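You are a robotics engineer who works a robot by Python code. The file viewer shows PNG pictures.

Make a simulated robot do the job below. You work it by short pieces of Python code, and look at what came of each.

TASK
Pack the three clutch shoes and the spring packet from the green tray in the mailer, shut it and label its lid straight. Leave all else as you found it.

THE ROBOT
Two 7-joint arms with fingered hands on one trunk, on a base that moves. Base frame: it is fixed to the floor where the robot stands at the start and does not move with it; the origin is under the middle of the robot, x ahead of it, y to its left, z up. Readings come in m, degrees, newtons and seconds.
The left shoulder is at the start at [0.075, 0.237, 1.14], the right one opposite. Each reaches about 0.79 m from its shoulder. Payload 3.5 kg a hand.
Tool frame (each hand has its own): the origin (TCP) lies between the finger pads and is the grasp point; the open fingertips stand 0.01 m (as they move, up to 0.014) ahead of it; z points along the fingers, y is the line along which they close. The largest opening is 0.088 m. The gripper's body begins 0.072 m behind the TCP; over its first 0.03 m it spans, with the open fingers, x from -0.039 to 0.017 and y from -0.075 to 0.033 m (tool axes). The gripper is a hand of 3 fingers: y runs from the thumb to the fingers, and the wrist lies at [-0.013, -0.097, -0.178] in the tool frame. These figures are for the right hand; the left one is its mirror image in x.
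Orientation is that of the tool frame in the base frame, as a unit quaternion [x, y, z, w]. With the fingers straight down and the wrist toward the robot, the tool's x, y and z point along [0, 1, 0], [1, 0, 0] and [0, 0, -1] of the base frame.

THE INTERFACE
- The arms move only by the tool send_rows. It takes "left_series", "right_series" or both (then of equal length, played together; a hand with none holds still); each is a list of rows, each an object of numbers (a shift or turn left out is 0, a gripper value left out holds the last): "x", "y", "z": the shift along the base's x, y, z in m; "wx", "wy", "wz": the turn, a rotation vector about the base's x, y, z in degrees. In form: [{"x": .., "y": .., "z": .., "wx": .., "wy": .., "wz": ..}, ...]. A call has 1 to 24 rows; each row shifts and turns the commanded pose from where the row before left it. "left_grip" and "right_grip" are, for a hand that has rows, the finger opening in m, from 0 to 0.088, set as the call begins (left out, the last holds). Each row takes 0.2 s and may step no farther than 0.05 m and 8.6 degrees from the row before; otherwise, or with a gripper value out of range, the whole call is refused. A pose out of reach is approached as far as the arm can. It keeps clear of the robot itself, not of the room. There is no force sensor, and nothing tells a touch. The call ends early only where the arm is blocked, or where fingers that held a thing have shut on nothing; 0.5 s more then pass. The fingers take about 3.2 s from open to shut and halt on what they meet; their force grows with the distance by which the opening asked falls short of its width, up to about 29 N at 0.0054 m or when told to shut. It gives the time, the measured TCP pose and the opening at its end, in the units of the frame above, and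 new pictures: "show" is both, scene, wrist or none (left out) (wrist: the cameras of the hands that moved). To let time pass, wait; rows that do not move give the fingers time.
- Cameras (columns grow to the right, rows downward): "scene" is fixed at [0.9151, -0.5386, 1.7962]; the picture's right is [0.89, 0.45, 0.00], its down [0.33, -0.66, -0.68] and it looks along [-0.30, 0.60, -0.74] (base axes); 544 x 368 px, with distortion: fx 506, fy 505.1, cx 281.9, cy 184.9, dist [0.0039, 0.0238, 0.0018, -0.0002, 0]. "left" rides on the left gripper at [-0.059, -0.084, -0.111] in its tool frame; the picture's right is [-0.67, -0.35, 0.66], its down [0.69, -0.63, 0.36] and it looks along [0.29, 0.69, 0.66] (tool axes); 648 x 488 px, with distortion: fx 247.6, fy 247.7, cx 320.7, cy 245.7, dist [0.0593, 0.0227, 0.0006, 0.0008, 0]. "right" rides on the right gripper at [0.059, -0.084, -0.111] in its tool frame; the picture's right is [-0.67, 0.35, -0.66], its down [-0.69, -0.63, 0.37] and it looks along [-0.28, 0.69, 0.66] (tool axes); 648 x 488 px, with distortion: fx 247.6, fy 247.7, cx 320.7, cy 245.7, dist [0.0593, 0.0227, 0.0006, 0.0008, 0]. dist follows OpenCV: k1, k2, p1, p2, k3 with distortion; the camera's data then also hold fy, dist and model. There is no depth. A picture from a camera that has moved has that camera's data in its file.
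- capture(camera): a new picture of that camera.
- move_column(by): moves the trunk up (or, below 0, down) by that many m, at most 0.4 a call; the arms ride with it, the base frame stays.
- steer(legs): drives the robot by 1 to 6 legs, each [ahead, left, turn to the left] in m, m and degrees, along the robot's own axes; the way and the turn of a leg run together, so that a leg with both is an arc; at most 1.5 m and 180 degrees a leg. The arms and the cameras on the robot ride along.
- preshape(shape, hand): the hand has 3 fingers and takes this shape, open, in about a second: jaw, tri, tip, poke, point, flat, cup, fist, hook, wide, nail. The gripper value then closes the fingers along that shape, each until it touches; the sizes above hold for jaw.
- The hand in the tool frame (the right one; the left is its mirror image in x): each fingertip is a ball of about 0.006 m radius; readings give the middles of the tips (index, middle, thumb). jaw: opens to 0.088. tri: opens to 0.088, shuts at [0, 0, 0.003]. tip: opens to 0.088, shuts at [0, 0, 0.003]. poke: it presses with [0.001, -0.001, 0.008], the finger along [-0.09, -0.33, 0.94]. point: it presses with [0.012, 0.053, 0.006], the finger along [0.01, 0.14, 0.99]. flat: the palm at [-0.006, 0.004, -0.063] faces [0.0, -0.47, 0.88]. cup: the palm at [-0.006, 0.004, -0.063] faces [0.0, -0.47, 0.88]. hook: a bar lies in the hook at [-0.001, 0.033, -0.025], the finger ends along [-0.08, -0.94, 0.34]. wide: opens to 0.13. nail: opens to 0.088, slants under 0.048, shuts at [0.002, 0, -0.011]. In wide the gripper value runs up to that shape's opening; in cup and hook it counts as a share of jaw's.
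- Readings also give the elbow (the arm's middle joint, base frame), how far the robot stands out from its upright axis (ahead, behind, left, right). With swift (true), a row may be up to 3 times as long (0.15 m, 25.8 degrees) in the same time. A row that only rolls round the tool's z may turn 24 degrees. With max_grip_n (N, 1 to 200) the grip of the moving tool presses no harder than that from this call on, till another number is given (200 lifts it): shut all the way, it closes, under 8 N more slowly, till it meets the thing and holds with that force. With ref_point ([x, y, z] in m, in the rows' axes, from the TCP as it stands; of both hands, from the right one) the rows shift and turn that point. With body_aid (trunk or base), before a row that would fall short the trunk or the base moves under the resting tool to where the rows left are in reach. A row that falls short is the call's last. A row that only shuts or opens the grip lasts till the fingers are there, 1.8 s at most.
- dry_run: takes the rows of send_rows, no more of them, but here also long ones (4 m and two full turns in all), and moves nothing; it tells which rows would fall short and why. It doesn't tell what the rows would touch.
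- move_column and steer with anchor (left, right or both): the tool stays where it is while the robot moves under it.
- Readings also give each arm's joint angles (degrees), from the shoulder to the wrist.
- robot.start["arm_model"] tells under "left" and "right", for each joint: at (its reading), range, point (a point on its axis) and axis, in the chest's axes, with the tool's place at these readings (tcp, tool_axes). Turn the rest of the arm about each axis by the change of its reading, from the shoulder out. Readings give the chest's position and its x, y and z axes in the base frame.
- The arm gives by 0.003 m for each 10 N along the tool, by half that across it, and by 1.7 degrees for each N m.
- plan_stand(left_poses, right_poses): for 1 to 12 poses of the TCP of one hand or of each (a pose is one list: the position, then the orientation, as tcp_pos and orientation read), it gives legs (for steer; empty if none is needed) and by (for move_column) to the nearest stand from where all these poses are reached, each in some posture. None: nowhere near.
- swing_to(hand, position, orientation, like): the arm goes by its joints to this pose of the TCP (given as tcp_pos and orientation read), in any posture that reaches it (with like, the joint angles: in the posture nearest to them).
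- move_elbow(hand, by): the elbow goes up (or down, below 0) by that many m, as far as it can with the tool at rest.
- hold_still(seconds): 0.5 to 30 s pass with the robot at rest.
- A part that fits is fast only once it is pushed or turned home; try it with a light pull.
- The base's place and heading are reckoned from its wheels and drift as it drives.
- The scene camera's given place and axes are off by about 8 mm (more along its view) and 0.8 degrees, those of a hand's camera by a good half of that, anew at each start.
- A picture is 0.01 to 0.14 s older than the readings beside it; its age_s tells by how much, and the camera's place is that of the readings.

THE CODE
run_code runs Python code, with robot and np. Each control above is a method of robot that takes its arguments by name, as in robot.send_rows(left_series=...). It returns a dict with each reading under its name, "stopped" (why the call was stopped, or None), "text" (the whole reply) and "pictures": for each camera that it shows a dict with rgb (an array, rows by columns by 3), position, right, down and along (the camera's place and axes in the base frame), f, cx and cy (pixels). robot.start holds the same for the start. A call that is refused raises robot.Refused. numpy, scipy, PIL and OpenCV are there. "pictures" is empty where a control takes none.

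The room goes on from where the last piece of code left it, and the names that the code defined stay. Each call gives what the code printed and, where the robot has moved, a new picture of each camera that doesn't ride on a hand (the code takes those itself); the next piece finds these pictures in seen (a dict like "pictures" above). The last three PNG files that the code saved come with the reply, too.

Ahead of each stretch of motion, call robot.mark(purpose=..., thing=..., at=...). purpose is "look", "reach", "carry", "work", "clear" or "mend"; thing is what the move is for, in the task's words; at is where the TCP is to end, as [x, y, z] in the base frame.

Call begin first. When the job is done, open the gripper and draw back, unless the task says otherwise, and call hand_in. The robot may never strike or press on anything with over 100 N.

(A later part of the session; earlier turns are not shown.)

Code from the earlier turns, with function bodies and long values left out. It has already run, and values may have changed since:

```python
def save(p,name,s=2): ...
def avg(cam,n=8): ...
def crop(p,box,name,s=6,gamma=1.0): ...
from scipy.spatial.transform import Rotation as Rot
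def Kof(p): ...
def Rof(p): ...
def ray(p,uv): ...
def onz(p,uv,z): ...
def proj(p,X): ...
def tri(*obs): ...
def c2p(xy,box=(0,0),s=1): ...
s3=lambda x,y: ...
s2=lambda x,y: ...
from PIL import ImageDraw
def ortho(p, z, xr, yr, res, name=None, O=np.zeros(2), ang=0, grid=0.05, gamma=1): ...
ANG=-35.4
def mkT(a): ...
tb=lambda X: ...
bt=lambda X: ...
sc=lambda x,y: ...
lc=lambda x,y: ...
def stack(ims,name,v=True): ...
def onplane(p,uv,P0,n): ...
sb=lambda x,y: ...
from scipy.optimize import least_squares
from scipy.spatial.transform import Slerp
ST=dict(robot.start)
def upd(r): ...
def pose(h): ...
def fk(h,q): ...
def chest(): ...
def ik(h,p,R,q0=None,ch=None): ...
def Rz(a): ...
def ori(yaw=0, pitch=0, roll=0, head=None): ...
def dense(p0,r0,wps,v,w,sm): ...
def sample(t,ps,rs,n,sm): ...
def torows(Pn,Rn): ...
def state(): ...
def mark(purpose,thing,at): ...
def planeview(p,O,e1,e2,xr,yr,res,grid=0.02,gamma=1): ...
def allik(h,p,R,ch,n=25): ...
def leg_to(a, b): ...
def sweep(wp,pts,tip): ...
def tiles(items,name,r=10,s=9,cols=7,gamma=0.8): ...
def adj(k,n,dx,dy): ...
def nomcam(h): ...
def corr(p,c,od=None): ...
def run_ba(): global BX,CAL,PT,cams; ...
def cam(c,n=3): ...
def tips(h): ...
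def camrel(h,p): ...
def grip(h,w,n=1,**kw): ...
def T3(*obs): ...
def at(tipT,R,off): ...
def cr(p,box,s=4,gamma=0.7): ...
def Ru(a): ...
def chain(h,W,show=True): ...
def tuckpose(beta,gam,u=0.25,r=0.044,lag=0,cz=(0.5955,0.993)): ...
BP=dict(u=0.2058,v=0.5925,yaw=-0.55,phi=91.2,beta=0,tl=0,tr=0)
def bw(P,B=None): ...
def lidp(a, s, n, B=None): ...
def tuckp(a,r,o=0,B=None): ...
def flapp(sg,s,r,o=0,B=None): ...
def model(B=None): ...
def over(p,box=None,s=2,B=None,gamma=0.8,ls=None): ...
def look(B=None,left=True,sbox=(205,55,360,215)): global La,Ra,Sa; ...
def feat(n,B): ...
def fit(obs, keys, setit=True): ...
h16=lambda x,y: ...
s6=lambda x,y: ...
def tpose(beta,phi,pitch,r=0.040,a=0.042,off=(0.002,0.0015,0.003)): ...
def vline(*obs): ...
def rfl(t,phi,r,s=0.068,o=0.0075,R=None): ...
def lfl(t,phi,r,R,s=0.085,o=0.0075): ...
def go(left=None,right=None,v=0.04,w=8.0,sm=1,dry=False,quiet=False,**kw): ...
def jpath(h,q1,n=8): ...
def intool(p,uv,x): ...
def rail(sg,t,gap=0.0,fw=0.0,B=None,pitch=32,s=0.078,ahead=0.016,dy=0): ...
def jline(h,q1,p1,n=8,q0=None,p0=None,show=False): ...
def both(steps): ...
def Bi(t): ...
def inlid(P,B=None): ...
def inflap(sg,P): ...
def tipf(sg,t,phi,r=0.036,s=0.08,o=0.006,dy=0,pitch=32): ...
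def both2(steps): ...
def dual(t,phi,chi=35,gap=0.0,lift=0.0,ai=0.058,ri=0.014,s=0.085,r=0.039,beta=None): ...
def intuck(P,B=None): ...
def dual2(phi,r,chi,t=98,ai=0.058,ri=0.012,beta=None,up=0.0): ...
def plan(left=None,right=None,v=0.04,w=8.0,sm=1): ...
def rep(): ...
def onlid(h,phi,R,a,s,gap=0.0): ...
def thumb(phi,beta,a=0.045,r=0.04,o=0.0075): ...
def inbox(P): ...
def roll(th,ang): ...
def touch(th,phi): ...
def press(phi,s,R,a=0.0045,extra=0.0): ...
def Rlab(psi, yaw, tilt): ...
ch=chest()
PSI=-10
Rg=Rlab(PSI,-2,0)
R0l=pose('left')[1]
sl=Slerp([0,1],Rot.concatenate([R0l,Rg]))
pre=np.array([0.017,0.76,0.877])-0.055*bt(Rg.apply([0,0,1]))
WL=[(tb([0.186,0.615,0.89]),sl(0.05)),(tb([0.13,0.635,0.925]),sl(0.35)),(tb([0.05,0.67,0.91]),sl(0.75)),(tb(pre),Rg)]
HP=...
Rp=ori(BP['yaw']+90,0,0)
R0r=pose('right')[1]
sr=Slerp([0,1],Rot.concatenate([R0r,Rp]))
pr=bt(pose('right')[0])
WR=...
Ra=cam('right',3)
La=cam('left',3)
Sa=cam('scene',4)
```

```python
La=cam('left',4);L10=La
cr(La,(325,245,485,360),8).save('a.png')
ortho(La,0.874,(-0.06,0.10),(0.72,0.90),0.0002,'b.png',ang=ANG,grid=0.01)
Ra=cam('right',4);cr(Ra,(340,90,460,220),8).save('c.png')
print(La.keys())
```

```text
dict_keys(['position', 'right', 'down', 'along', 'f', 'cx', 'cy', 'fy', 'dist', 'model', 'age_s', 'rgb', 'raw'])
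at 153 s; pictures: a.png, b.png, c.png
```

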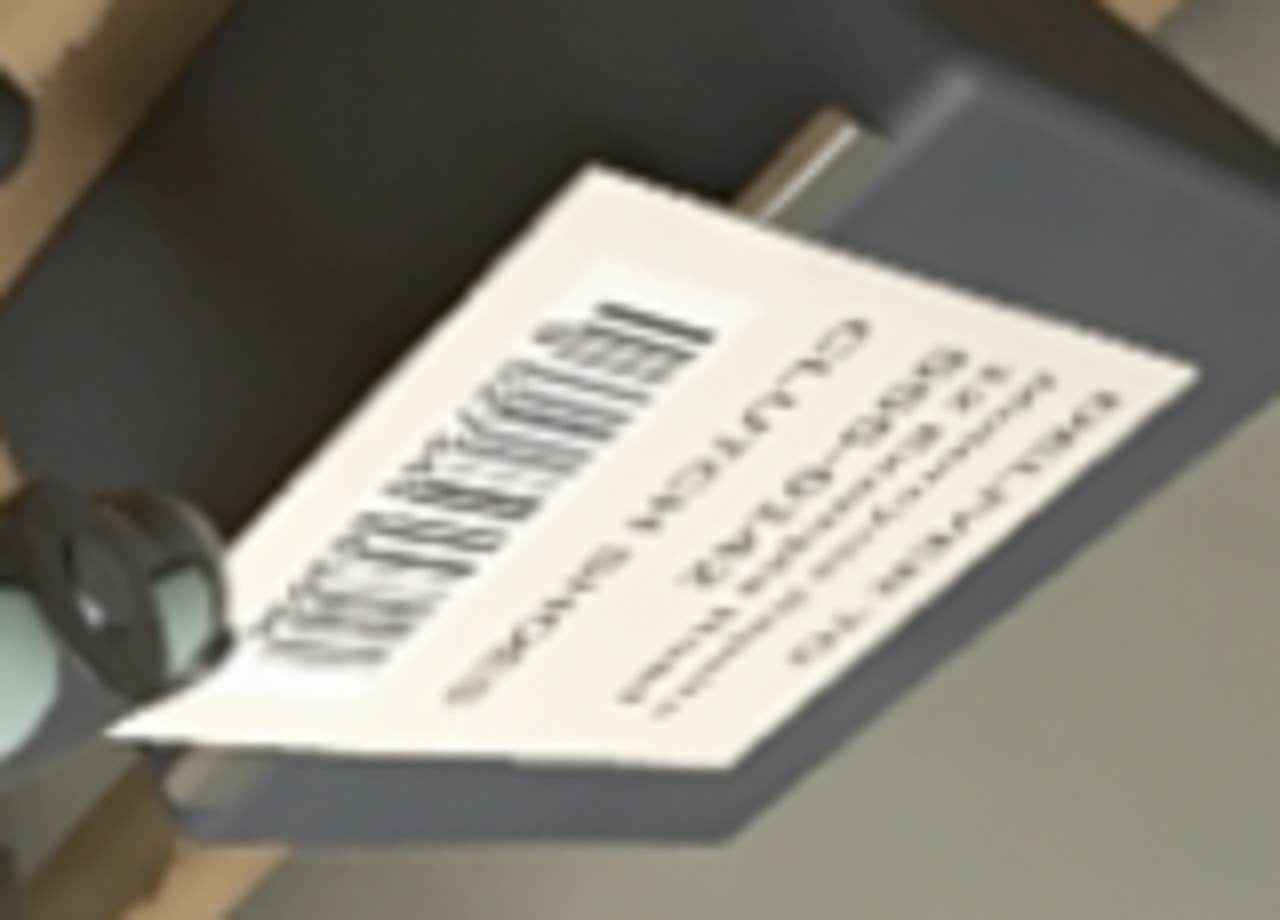

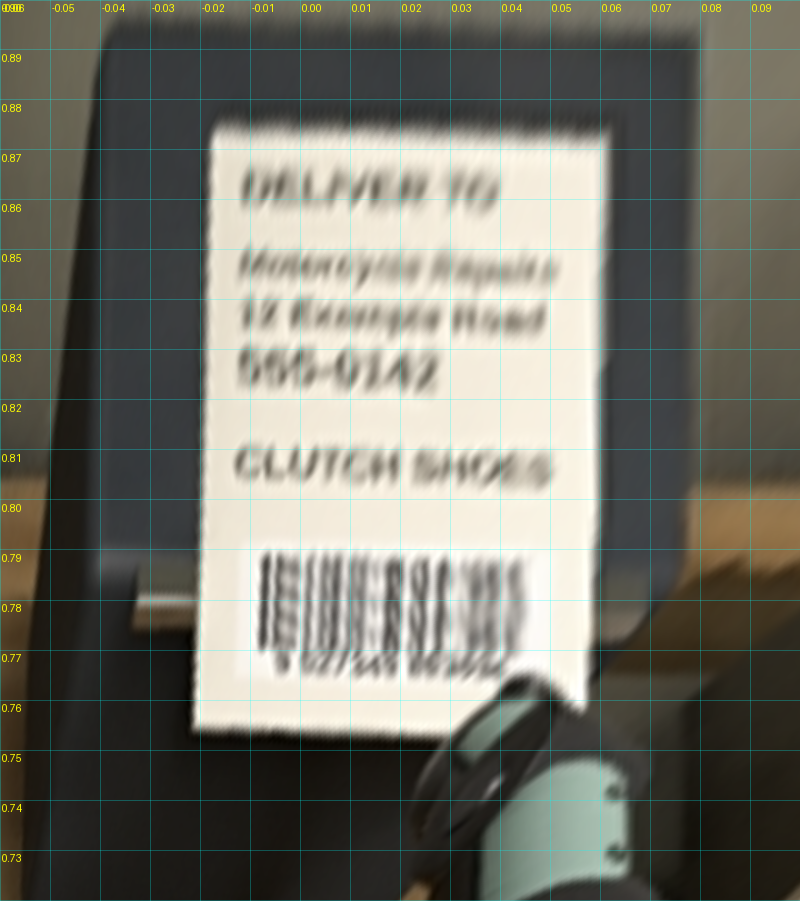

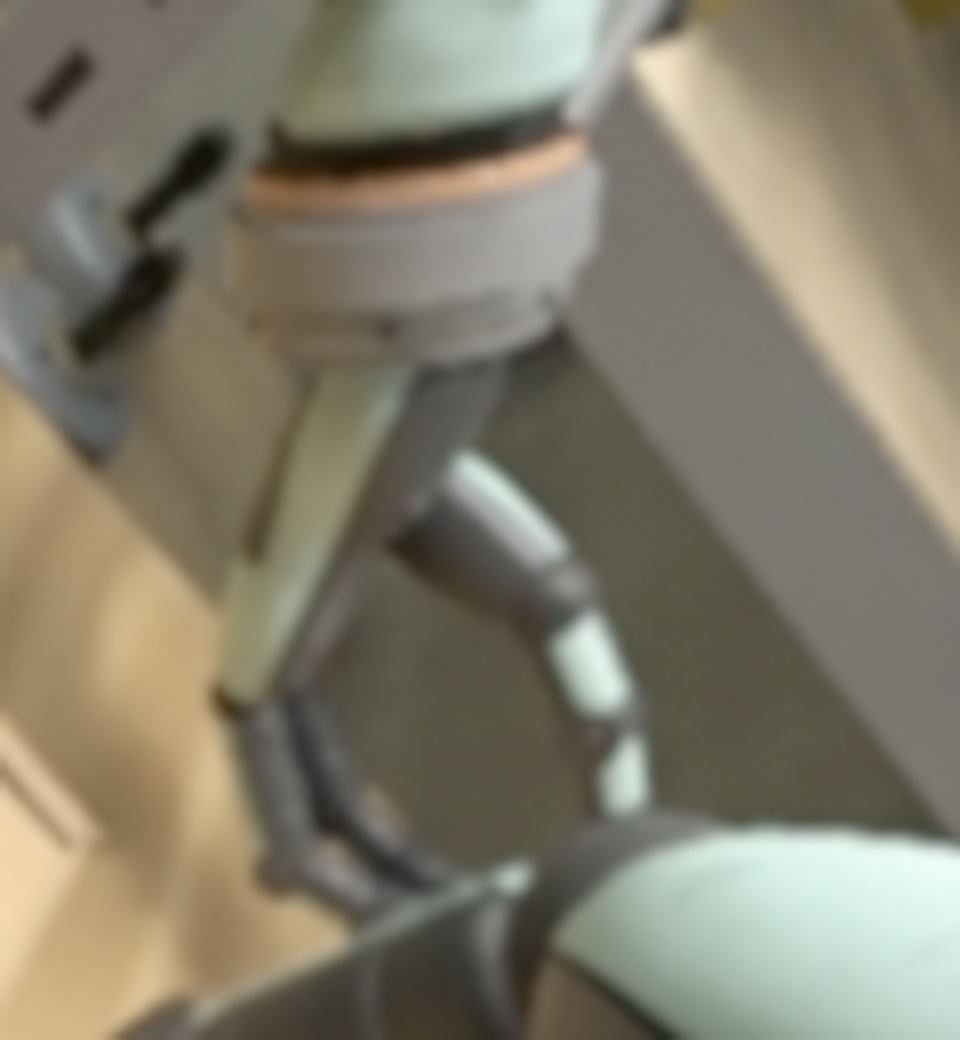

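```python
px=lambda x,y,box,s:(box[0]+(x+.5)/s-.5,box[1]+(y+.5)/s-.5)
lFL,lBL,lBR=[px(*q,(325,245),8) for q in [(594,162),(1200,372),(735,769)]]
sFL,sBL,sFR=[px(*q,(285,50),14) for q in [(241,437),(698,290),(415,643)]]
for a,b in ((lFL,sFL),(lBL,sBL)):
    X,e=tri((L10,a),(Sa,b));print(bt(X),e)
for z in (0.873,0.874,0.875,0.876,0.877):
    P=[bt(onz(L10,q,z)) for q in (lFL,lBL,lBR)];Q=[bt(onz(Sa,q,z)) for q in (sFL,sBL,sFR)]
    print(z,np.round(P,4)[:,:2].tolist(),'len %.4f wid %.4f yaw %.2f %.2f'%(np.linalg.norm(P[1]-P[0]),np.linalg.norm(P[2]-P[1]),-np.degrees(np.arctan2(*(P[1]-P[0])[:2])),np.degrees(np.arctan2(*(P[2]-P[1])[1::-1]))),' scene len %.4f wid %.4f'%(np.linalg.norm(Q[1]-Q[0]),np.linalg.norm(Q[2]-Q[0])),np.round(Q[0],4))
# dispenser foot on the table
print([bt(onz(L10,px(*q,(0,0),1.8),0.804)) for q in [(703,364),(578,521)]], bt(onz(L10,px(962,70,(325,245),8),0.874)))
print(bt(L10['position']))
# fingertips check of the camera calibration
im=cr(L10,(260,220,380,350),8);d=ImageDraw.Draw(im)
for t in tips('left'):
    uv=(proj(L10,tb(t))[0]-[260,220]+.5)*8;rr=8*247.6*0.006/np.linalg.norm(tb(t)-L10['position']);d.ellipse([*(uv-rr),*(uv+rr)],outline=(0,255,255))
im.save('a.png')
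```

```text
[-0.0228  0.7512  0.8755] [0.0004, 0.0004]
[-0.0192  0.8654  0.8766] [0.0004, 0.0004]
0.873 [[-0.0214, 0.7558], [-0.017, 0.8772], [0.0632, 0.8778]] len 0.1215 wid 0.0802 yaw -2.07 0.44  scene len 0.1155 wid 0.0798 [-0.0252  0.7525  0.873 ]
0.874 [[-0.0219, 0.7542], [-0.0176, 0.8742], [0.0617, 0.8749]] len 0.1201 wid 0.0793 yaw -2.07 0.44  scene len 0.1154 wid 0.0798 [-0.0241  0.7518  0.874 ]
0.875 [[-0.0225, 0.7526], [-0.0182, 0.8713], [0.0602, 0.8719]] len 0.1188 wid 0.0784 yaw -2.07 0.44  scene len 0.1153 wid 0.0797 [-0.0229  0.7511  0.875 ]
0.876 [[-0.0231, 0.7511], [-0.0188, 0.8684], [0.0587, 0.869]] len 0.1174 wid 0.0775 yaw -2.07 0.44  scene len 0.1152 wid 0.0796 [-0.0217  0.7504  0.876 ]
0.877 [[-0.0236, 0.7495], [-0.0194, 0.8655], [0.0572, 0.8661]] len 0.1161 wid 0.0766 yaw -2.07 0.44  scene len 0.1150 wid 0.0795 [-0.0205  0.7497  0.877 ]
[array([-0.0419,  0.786 ,  0.804 ]), array([0.0749, 0.7839, 0.804 ])] [-0.0411  0.7861  0.874 ]
[-0.0727  0.6147  0.963 ]
at 153 s; pictures: a.png
```

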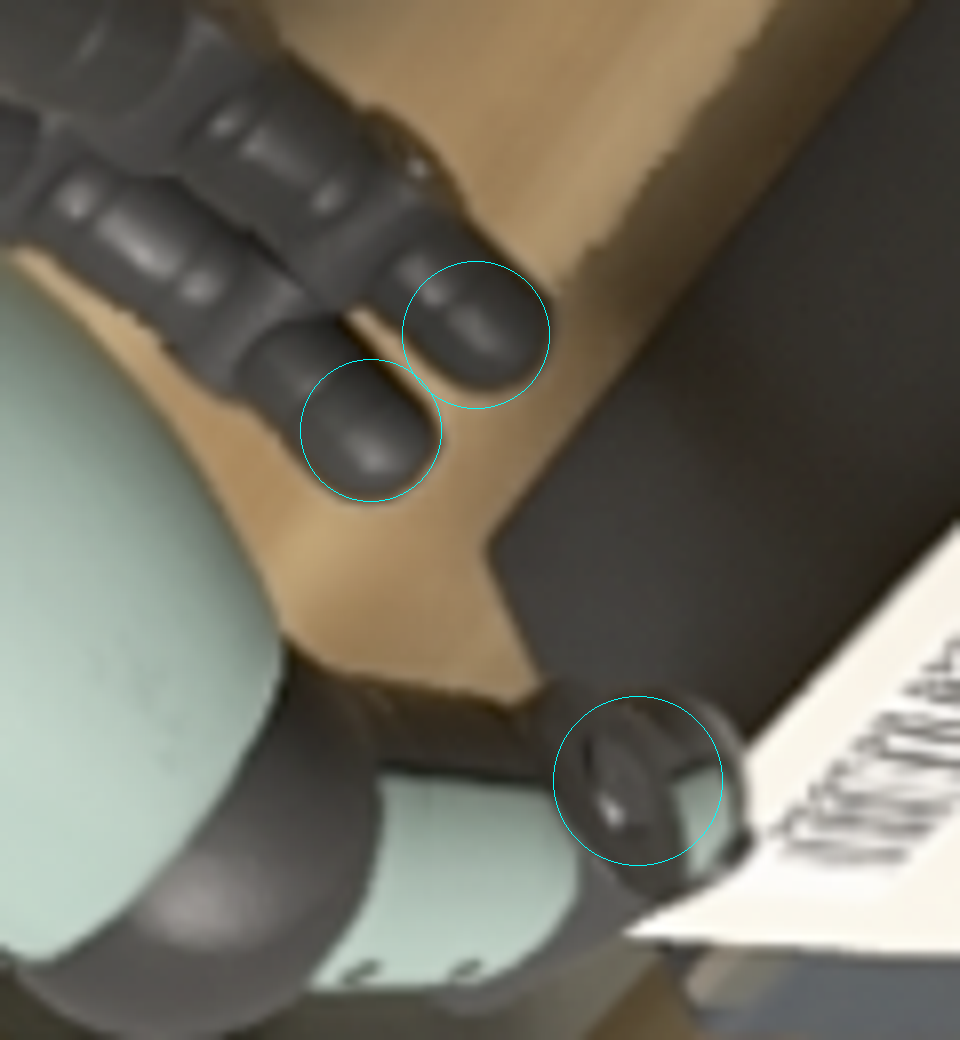

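```python
PIN=np.array([0.001,-0.0003,0.003])
G0=np.array([0.0166,0.7615,0.8757])
pg=at(G0,Rg,PIN)
mark('reach','label',pg)
r=go(left=[(pg,Rg)],v=0.014,left_grip=0.022)
print(tips('left'))
La=cam('left',3);L11=La
cr(La,(260,220,480,400),5).save('a.png')
ortho(La,0.8757,(-0.06,0.10),(0.72,0.90),0.0002,'b.png',ang=ANG,grid=0.01)
```

```text
left tcp(t) [0.012  0.7571 0.875 ] y [ 0.005  0.003 -1.   ] z [0.213 0.977 0.004] open 0.022 q [54.2, 32.5, -61.1, 60.7, 30.0, -34.1, -117.9] elb [-0.156  0.347  1.068]
right tcp(t) [0.3364 0.5495 0.9411] y [-0.991  0.132 -0.008] z [ 0.008 -0.007 -1.   ] open 0.0393 q [108.0, 49.4, -134.7, 89.7, -5.1, 33.5, 74.0] elb [0.535 0.368 1.325]
[[0.009  0.7616 0.8584]
 [0.0215 0.7586 0.8584]
 [0.0126 0.7602 0.892 ]]
at 154 s; pictures: scene, a.png, b.png
```

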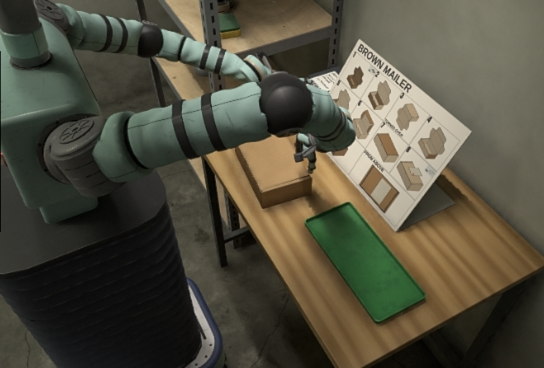

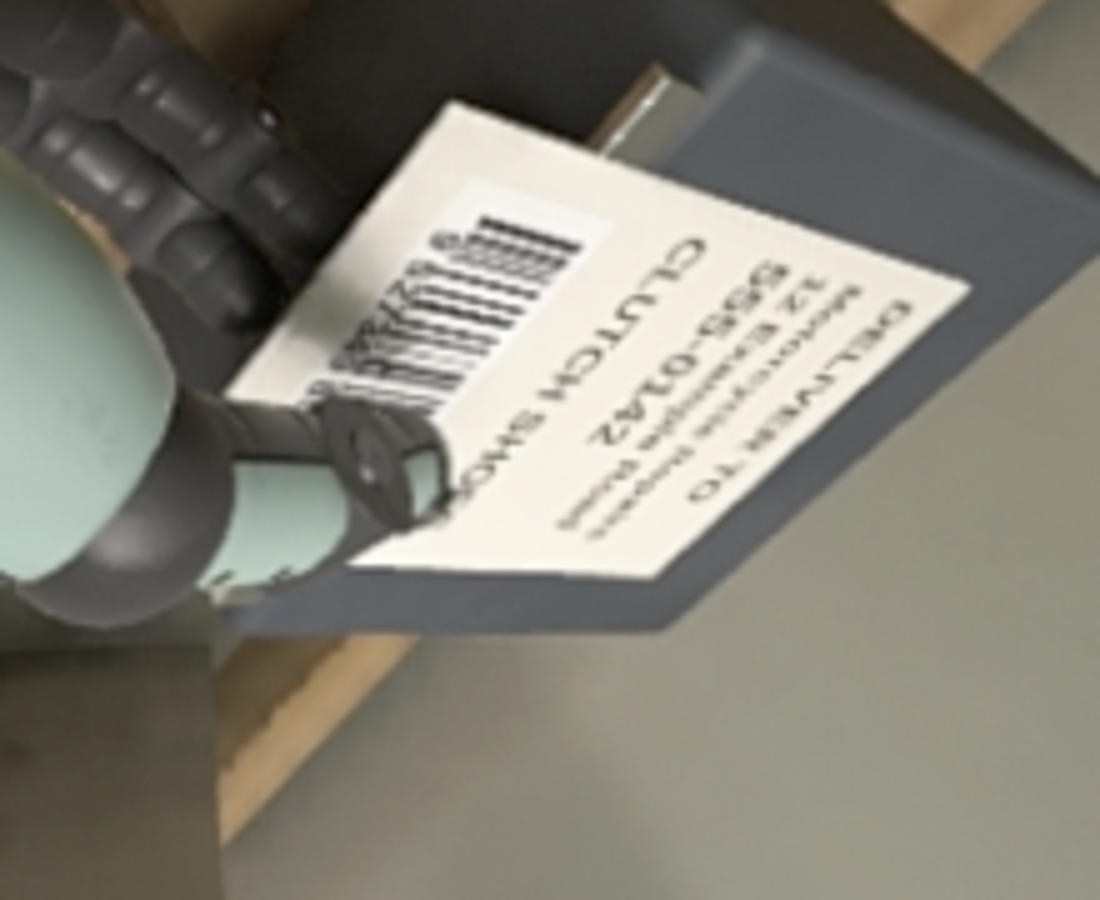

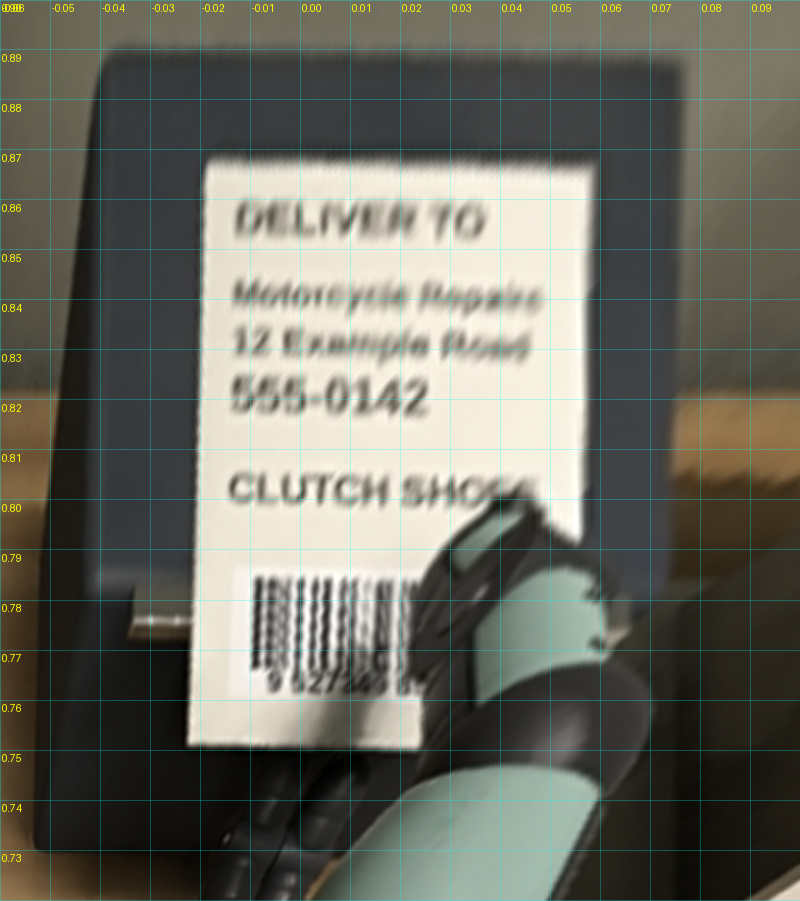

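```python
d=tb([0.001,0.0007,0.0002])
r=upd(robot.send_rows(left_series=[dict(x=d[0],y=d[1],z=d[2])]*2+[{'x':0.0}]*3,left_grip=0.0,max_grip_n=15))
state();print(ST['left_fingertips'],tips('left'))
La=cam('left',3);L12=La
cr(La,(260,220,480,400),5).save('a.png')
ortho(La,0.8757,(-0.06,0.10),(0.72,0.90),0.0002,'b.png',ang=ANG,grid=0.01)
```

```text
left tcp(t) [0.0135 0.7592 0.8753] y [ 0.005  0.004 -1.   ] z [0.213 0.977 0.005] open 0.0001 q [54.5, 32.2, -61.2, 60.2, 30.0, -34.0, -117.9] elb [-0.155  0.347  1.068]
right tcp(t) [0.3365 0.5494 0.9411] y [-0.991  0.132 -0.008] z [ 0.008 -0.007 -1.   ] open 0.0393 q [108.0, 49.3, -134.6, 89.6, -5.1, 33.6, 74.0] elb [0.535 0.368 1.325]
[[-0.0049, 0.0041, 0.0031], [0.0091, 0.0039, 0.0041], [0.0003, -0.0069, 0.0032]] [[0.0094 0.7633 0.8712]
 [0.0233 0.7613 0.8715]
 [0.0145 0.7622 0.8822]]
at 156 s; pictures: scene, a.png, b.png
```

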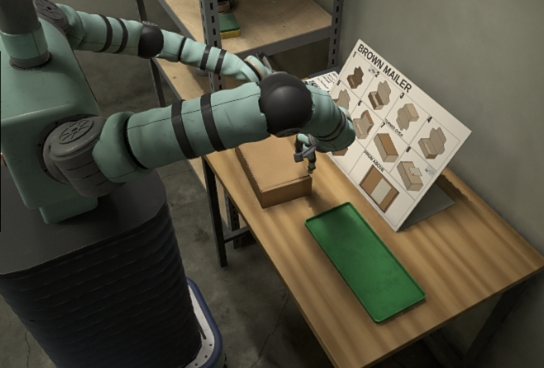

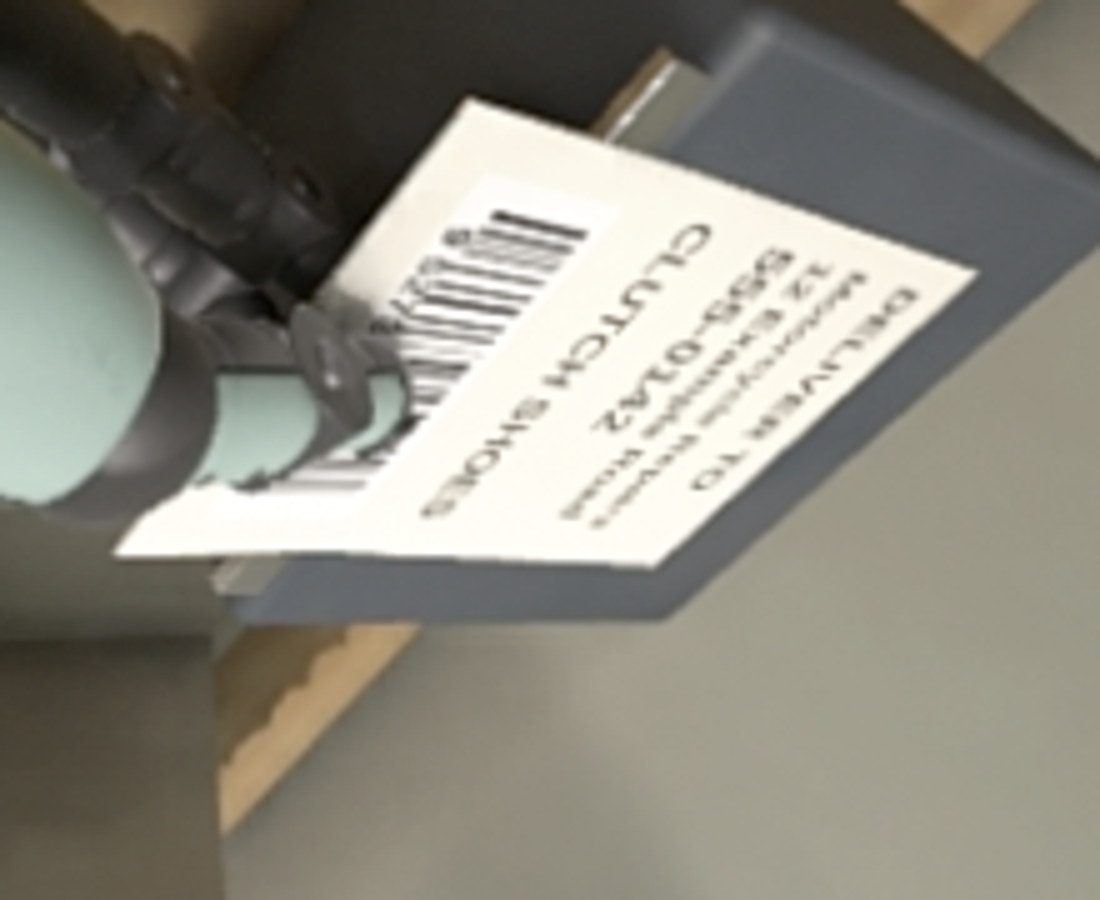

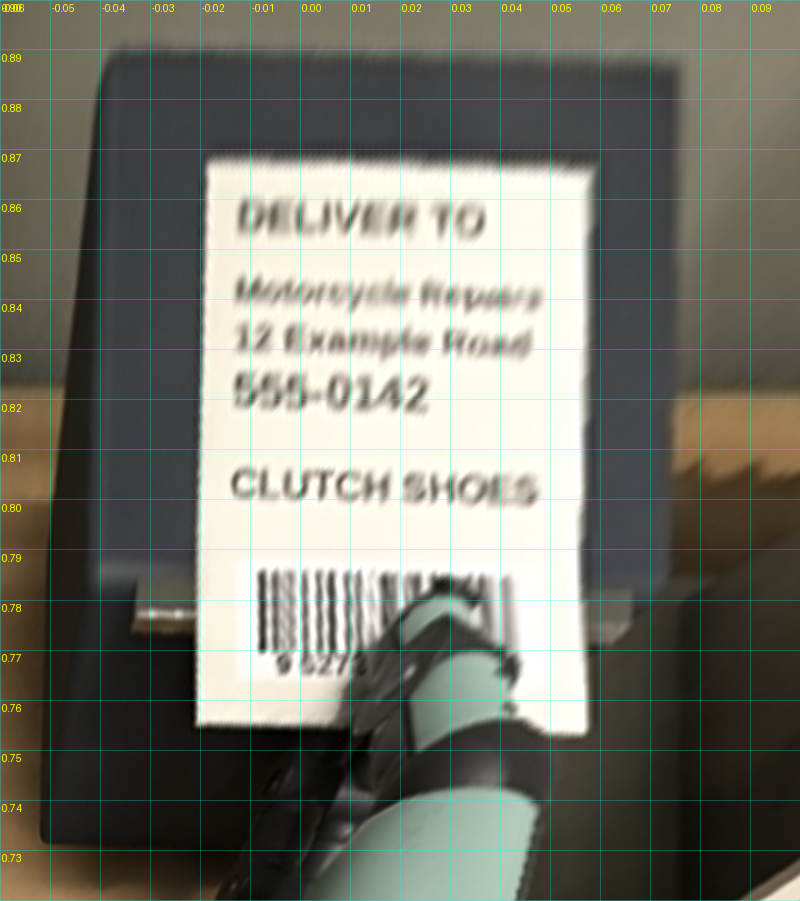

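```python
PIN=np.array([0.0012,-0.0014,0.0034])
pl,Rl=pose('left');G1=bt(pl+Rl.apply(PIN));print(G1);Rg1=Rl
ev=mkT(-2)@[0,1,0]
W=[(at(G1+ev*dv+[0,0,dz],Rlab(PSI,-2,t),PIN),Rlab(PSI,-2,t)) for dv,dz,t in [(0.001,0.010,9),(0.0025,0.020,15),(0.005,0.030,20)]]
mark('work','label',W[-1][0])
r=go(left=W,v=0.006,w=4)
print(ST['left_fingertips'],tips('left'))
La=cam('left',3);L13=La;Sa=cam('scene',4)
cr(La,(240,160,500,400),4).save('a.png');cr(Sa,(285,50,355,120),12).save('b.png')
```

```text
[0.0154 0.7622 0.8767]
left tcp(t) [0.0156 0.7644 0.906 ] y [-0.012 -0.348 -0.937] z [ 0.205  0.917 -0.343] open 0.0001 q [67.6, 33.6, -65.9, 54.9, 76.6, -54.6, -136.3] elb [-0.139  0.377  1.129]
right tcp(t) [0.3365 0.5494 0.9411] y [-0.991  0.132 -0.008] z [ 0.008 -0.007 -1.   ] open 0.0393 q [108.1, 49.4, -134.7, 89.7, -5.1, 33.5, 74.0] elb [0.535 0.368 1.325]
[[-0.0046, 0.0044, 0.003], [0.0092, 0.003, 0.0035], [-0.0004, -0.0044, 0.0024]] [[0.0117 0.7665 0.9006]
 [0.0253 0.7647 0.9025]
 [0.0158 0.7682 0.9093]]
at 157 s; pictures: scene, a.png, b.png
```

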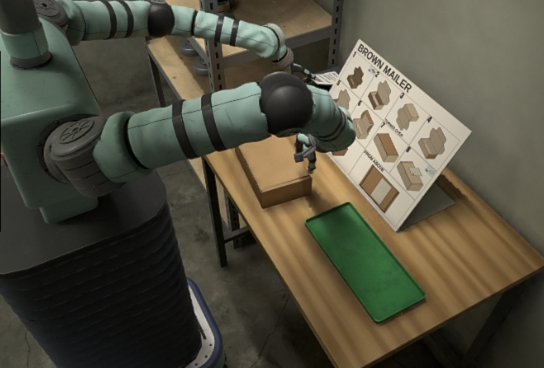

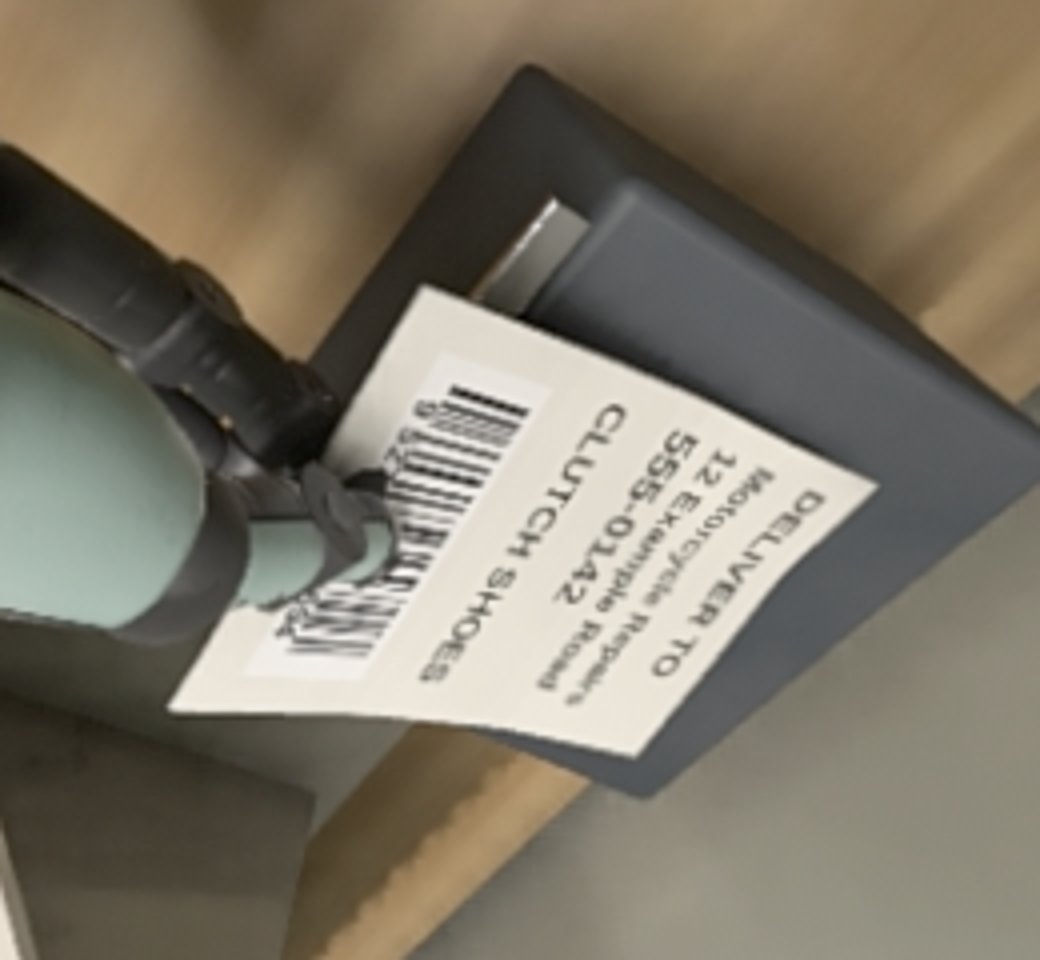

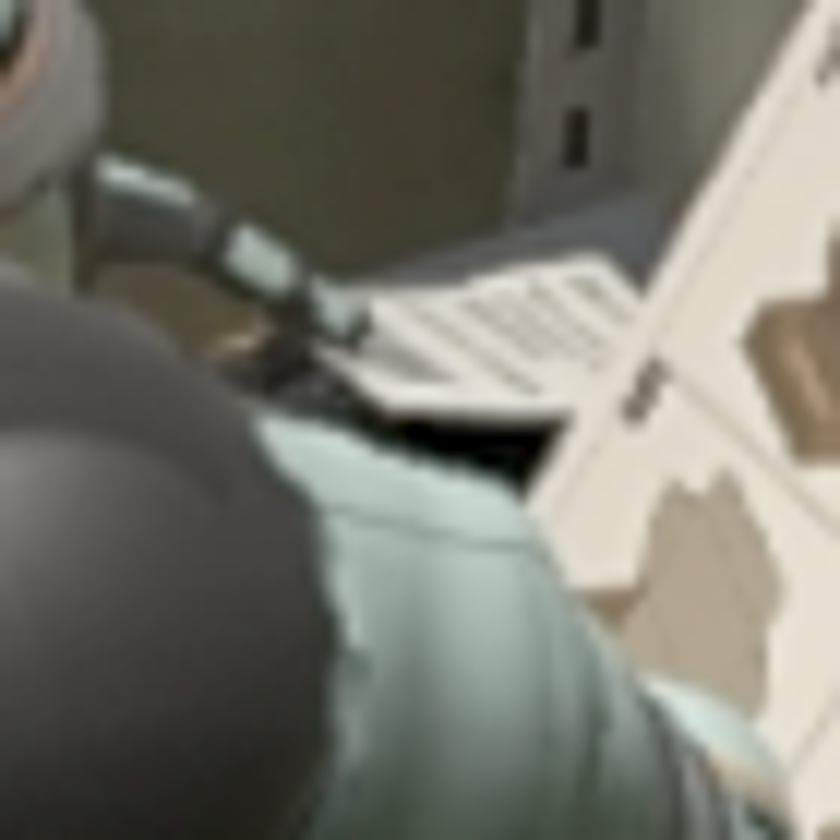

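```python
W=[(at(G1+ev*dv+[0,0,dz],Rlab(PSI,-2,t),PIN),Rlab(PSI,-2,t)) for dv,dz,t in [(0.007,0.042,21),(0.006,0.055,19),(0.0,0.068,15)]]
mark('work','label',W[-1][0])
r=go(left=W,v=0.007,w=4)
print(ST['left_fingertips'],tips('left'))
La=cam('left',3);L14=La;Sa=cam('scene',4);Ra=cam('right',3)
cr(La,(240,160,500,400),4).save('a.png');cr(Sa,(285,40,355,110),12).save('b.png');cr(Ra,(380,110,500,230),8).save('c.png')
```

```text
left tcp(t) [0.011  0.7582 0.9463] y [-0.014 -0.259 -0.966] z [ 0.208  0.944 -0.256] open 0.0001 q [67.3, 39.8, -65.6, 67.1, 69.5, -55.2, -127.3] elb [-0.171  0.372  1.142]
right tcp(t) [0.3364 0.5496 0.941 ] y [-0.991  0.132 -0.008] z [ 0.008 -0.007 -1.   ] open 0.0393 q [108.0, 49.4, -134.7, 89.7, -5.1, 33.5, 74.0] elb [0.535 0.368 1.325]
[[-0.0046, 0.0044, 0.003], [0.0092, 0.003, 0.0035], [-0.0007, -0.0043, 0.0024]] [[0.0071 0.7609 0.9411]
 [0.0207 0.7589 0.9429]
 [0.0109 0.7618 0.9498]]
at 160 s; pictures: scene, a.png, b.png, c.png
```

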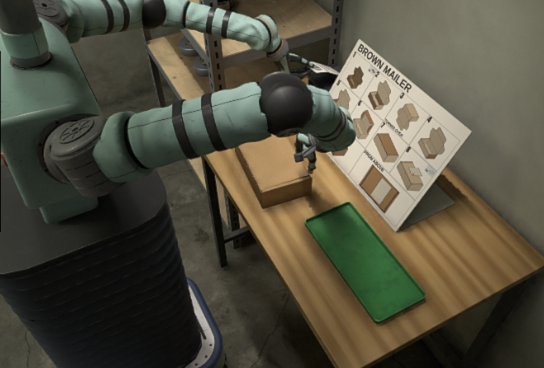

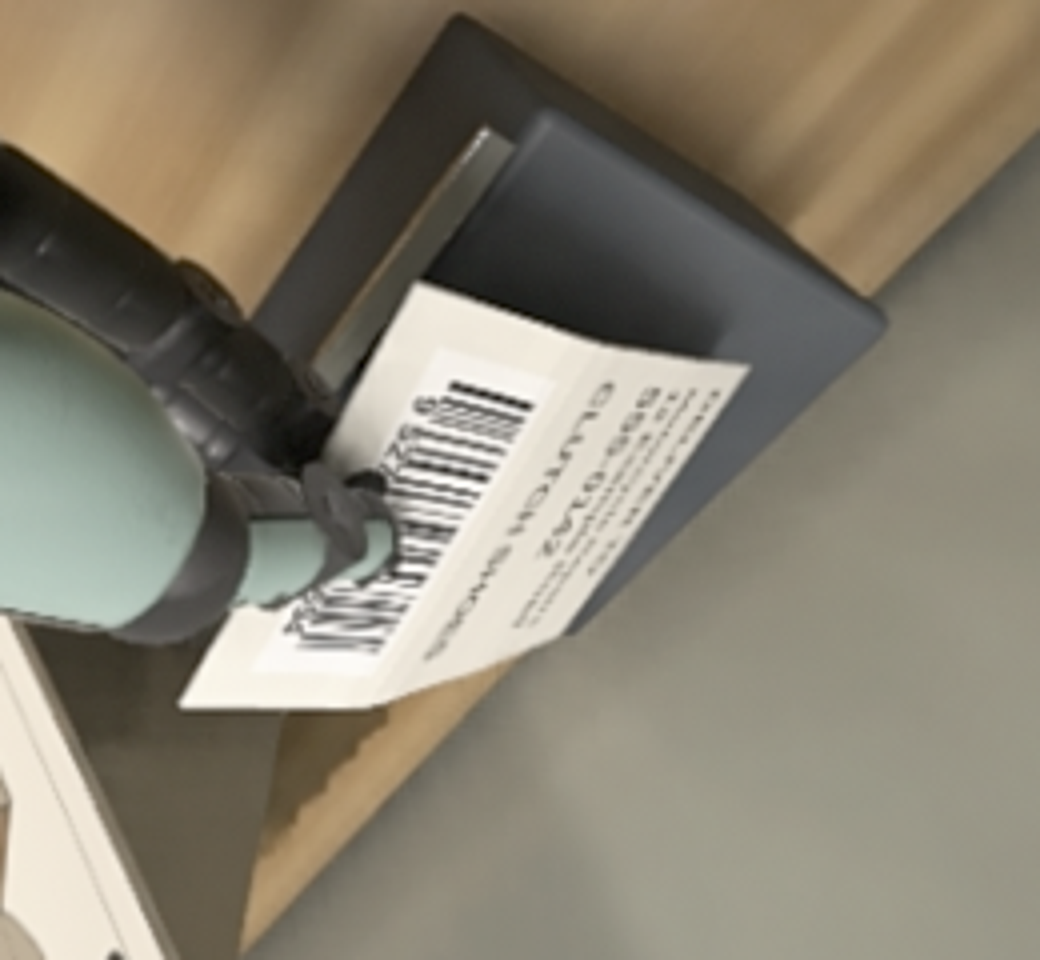

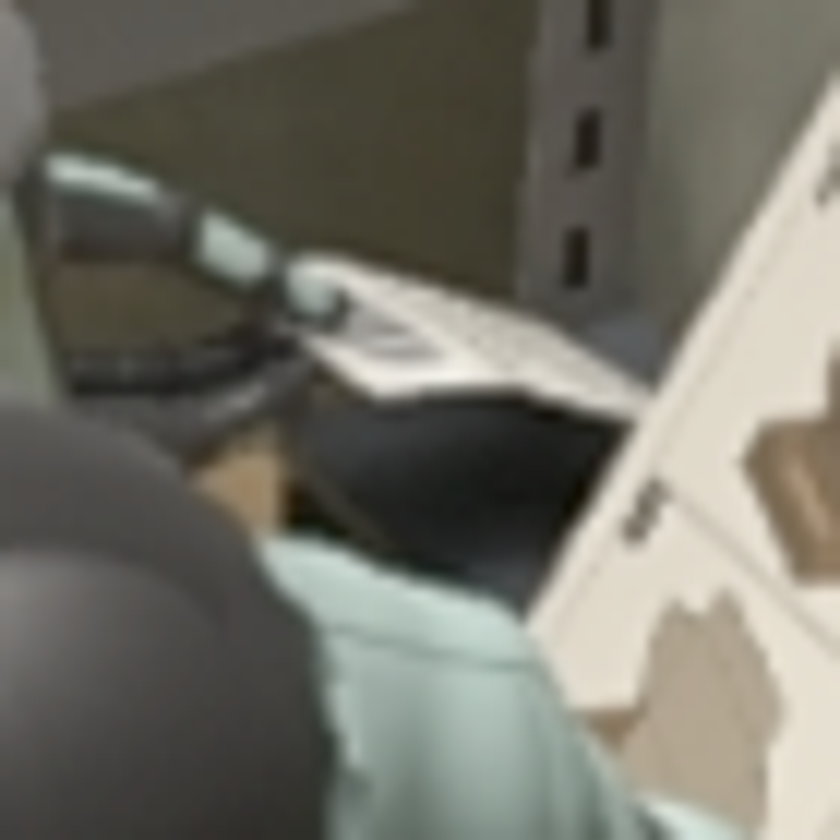

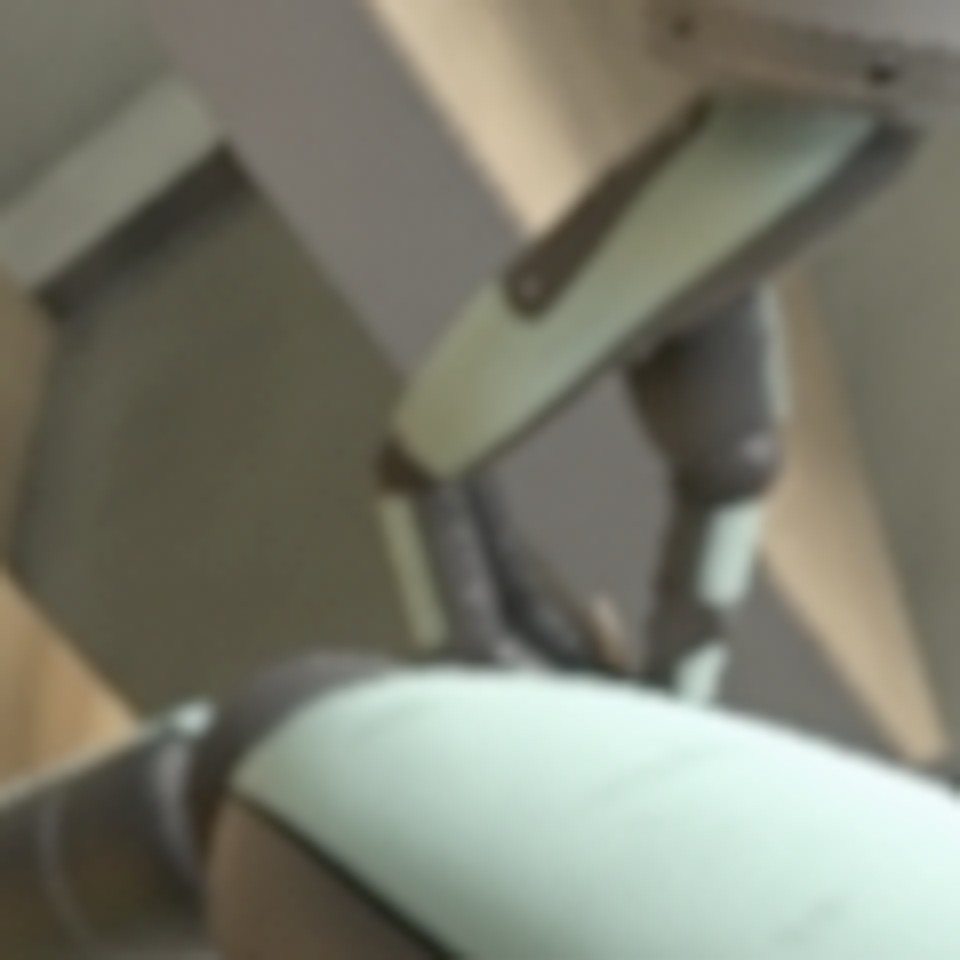

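```python
LW,LLn=0.0775,0.1165
def labshape(x,P0=None):
    # x: front centre (3), yaw, roll, 3 slopes -> nodes[4,2,3] in table frame
    M=Rot.from_euler('ZY',[x[3],x[4]],degrees=True);c=np.zeros(3);out=[]
    for i in range(4):
        out.append([x[:3]+M.apply(c+[s*LW/2,0,0]) for s in(-1,1)])
        if i<3: c=c+LLn/3*np.array([0,np.cos(np.radians(x[5+i])),-np.sin(np.radians(x[5+i]))])
    return np.array(out)
def fitlab(obs,x0):
    pl,Rl=pose('left');G=bt(pl+Rl.apply([0.001,-0.0003,0.003]))
    def f(x):
        N=labshape(x);r=[]
        for p,(i,j),uv in obs: r+=list(proj(p,tb(N[i,j]))[0]-uv)
        n=np.cross(N[0,1]-N[0,0],N[1,0]-N[0,0]);n/=np.linalg.norm(n)
        return np.r_[r,(G-N[0,0])@n*300,(x[6]-x[7])*0.02]
    s=least_squares(f,x0,x_scale=[.001]*3+[1]*5);print(s.x.round(4),s.fun.round(1));return s.x
c4=lambda x,y:px(x,y,(240,160),4)
obs=[(L14,(0,0),c4(415,280)),(L14,(1,0),c4(606,345)),(L14,(3,0),c4(752,367)),(L14,(0,1),c4(178,708)),(L14,(1,1),c4(378,707)),(L14,(3,1),c4(560,637)),(Sa,(0,1),px(382,399,(285,40),12)),(Sa,(1,1),px(505,386,(285,40),12))]
xl=fitlab(obs,np.array([0.013,0.75,0.948,-2,0,15,40,45.]));print(labshape(xl).round(4))
# box pose from the right camera
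Ra=cam('right',4);R20=Ra
over(Ra,(100,90,380,350),4).save('a.png');cr(Ra,(100,90,380,350),4).save('b.png')
```

```text
[ 0.0152  0.75    0.9461  2.6956 -7.7205 13.3063 14.6015 48.9628] [ 0.4  0.1 -0.2 -0.   0.3 -0.9  0.6 -0.5 -1.3  0.8  0.1  0.2  0.  -0.3  0.8 -0.5  0.8 -0.7]
[[[-0.0232  0.7482  0.9409]
  [ 0.0536  0.7518  0.9513]]

 [[-0.0237  0.786   0.9321]
  [ 0.053   0.7896  0.9425]]

 [[-0.0242  0.8236  0.9224]
  [ 0.0525  0.8272  0.9328]]

 [[-0.0215  0.8492  0.8934]
  [ 0.0553  0.8528  0.9038]]]
at 160 s; pictures: a.png, b.png
```

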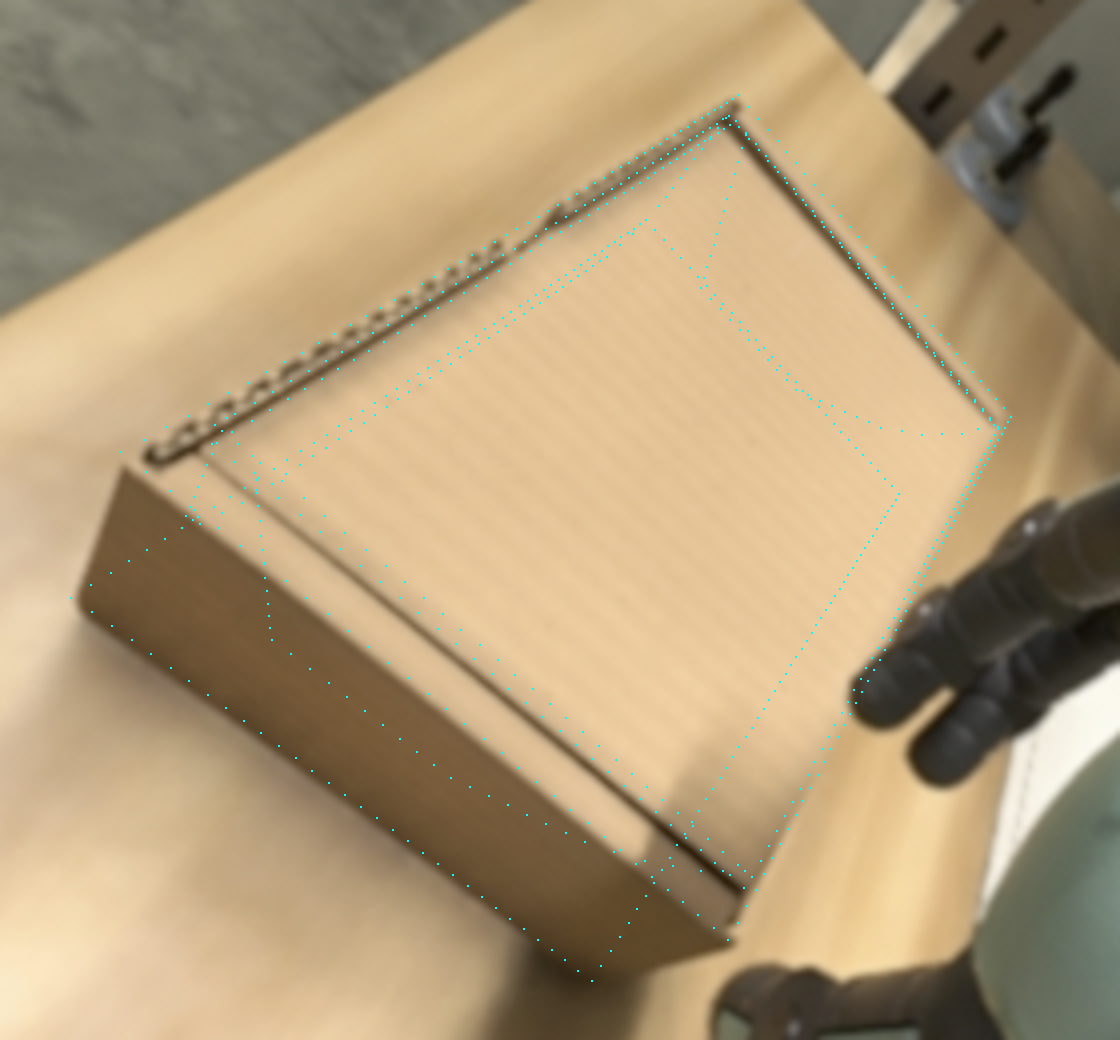

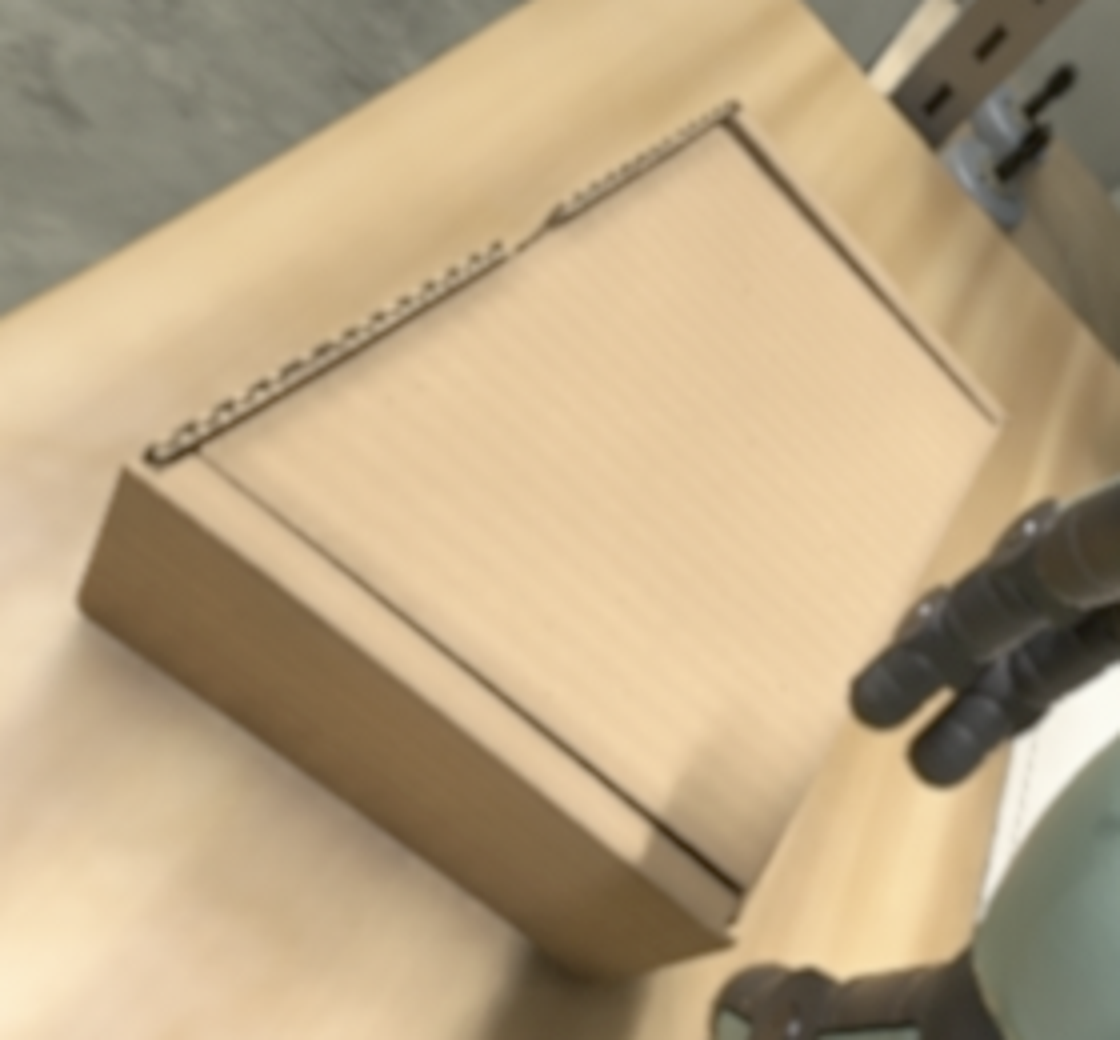

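```python
PIN=np.array([0.001,-0.0003,0.003])
def LP(P,yaw,tilt,rl=0,v=None):
    R=Rlab(PSI,yaw,tilt);R=Rot.from_rotvec(tb(mkT(yaw)@[0,1,0])*np.radians(rl))*R
    return (at(P,R,PIN),R)+((v,) if v else ())
W=[LP([0.014,0.72,0.955],-2,11,v=0.02),LP([0.025,0.65,0.958],-3,9),LP([0.07,0.56,0.958],-5,8),LP([0.15,0.495,0.953],-7,8),LP(bw([0.02,-0.108,0.944]),BP['yaw'],8,v=0.022)]
chain('left',W)
mark('carry','label',W[-1][0])
r=go(left=W,v=0.033,w=5)
print(ST['left_fingertips'],inbox(tips('left')))
La=cam('left',3);L15=La;Sa=cam('scene',4);Ra=cam('right',3)
cr(La,(200,100,520,440),3.3).save('a.png');cr(Sa,(205,110,330,215),8).save('b.png');cr(Ra,(100,60,420,350),3.6).save('c.png')
```

```text
[0.012 0.717 0.955] [  62.   46.  -64.   83.   59.  -58. -114.] err 0.0 elb [-0.2   0.35  1.13] wr [-0.011  0.562  1.084]
[0.023 0.647 0.958] [  55.   52.  -63.  103.   50.  -66. -101.] err 0.0 elb [-0.24  0.33  1.12] wr [-0.003  0.488  1.081]
[0.068 0.557 0.958] [ 50.  50. -64. 121.  44. -83. -86.] err 0.0 elb [-0.24  0.31  1.09] wr [0.036 0.397 1.079]
[0.148 0.492 0.953] [  48.   35.  -68.  126.   43. -102.  -74.] err 0.0 elb [-0.18  0.32  1.05] wr [0.11  0.334 1.074]
[0.221 0.474 0.944] [  49.   21.  -71.  117.   41. -110.  -70.] err 0.0 elb [-0.1   0.33  1.02] wr [0.182 0.316 1.065]
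left tcp(t) [0.2231 0.4742 0.9414] y [-0.021 -0.138 -0.99 ] z [ 0.302  0.943 -0.138] open 0.0001 q [50.4, 20.9, -72.4, 117.4, 42.0, -110.2, -68.2] elb [-0.105  0.329  1.025]
right tcp(t) [0.337  0.5495 0.941 ] y [-0.991  0.132 -0.008] z [ 0.008 -0.007 -1.   ] open 0.0393 q [108.1, 49.3, -134.7, 89.5, -5.1, 33.6, 74.0] elb [0.537 0.373 1.325]
[[-0.003, 0.0047, 0.0032], [0.0107, 0.0036, 0.0022], [0.0011, -0.0035, 0.0019]] [[ 0.0181 -0.1075  0.9362]
 [ 0.0314 -0.1107  0.9378]
 [ 0.0219 -0.1084  0.9446]]
at 164 s; pictures: scene, a.png, b.png, c.png
```

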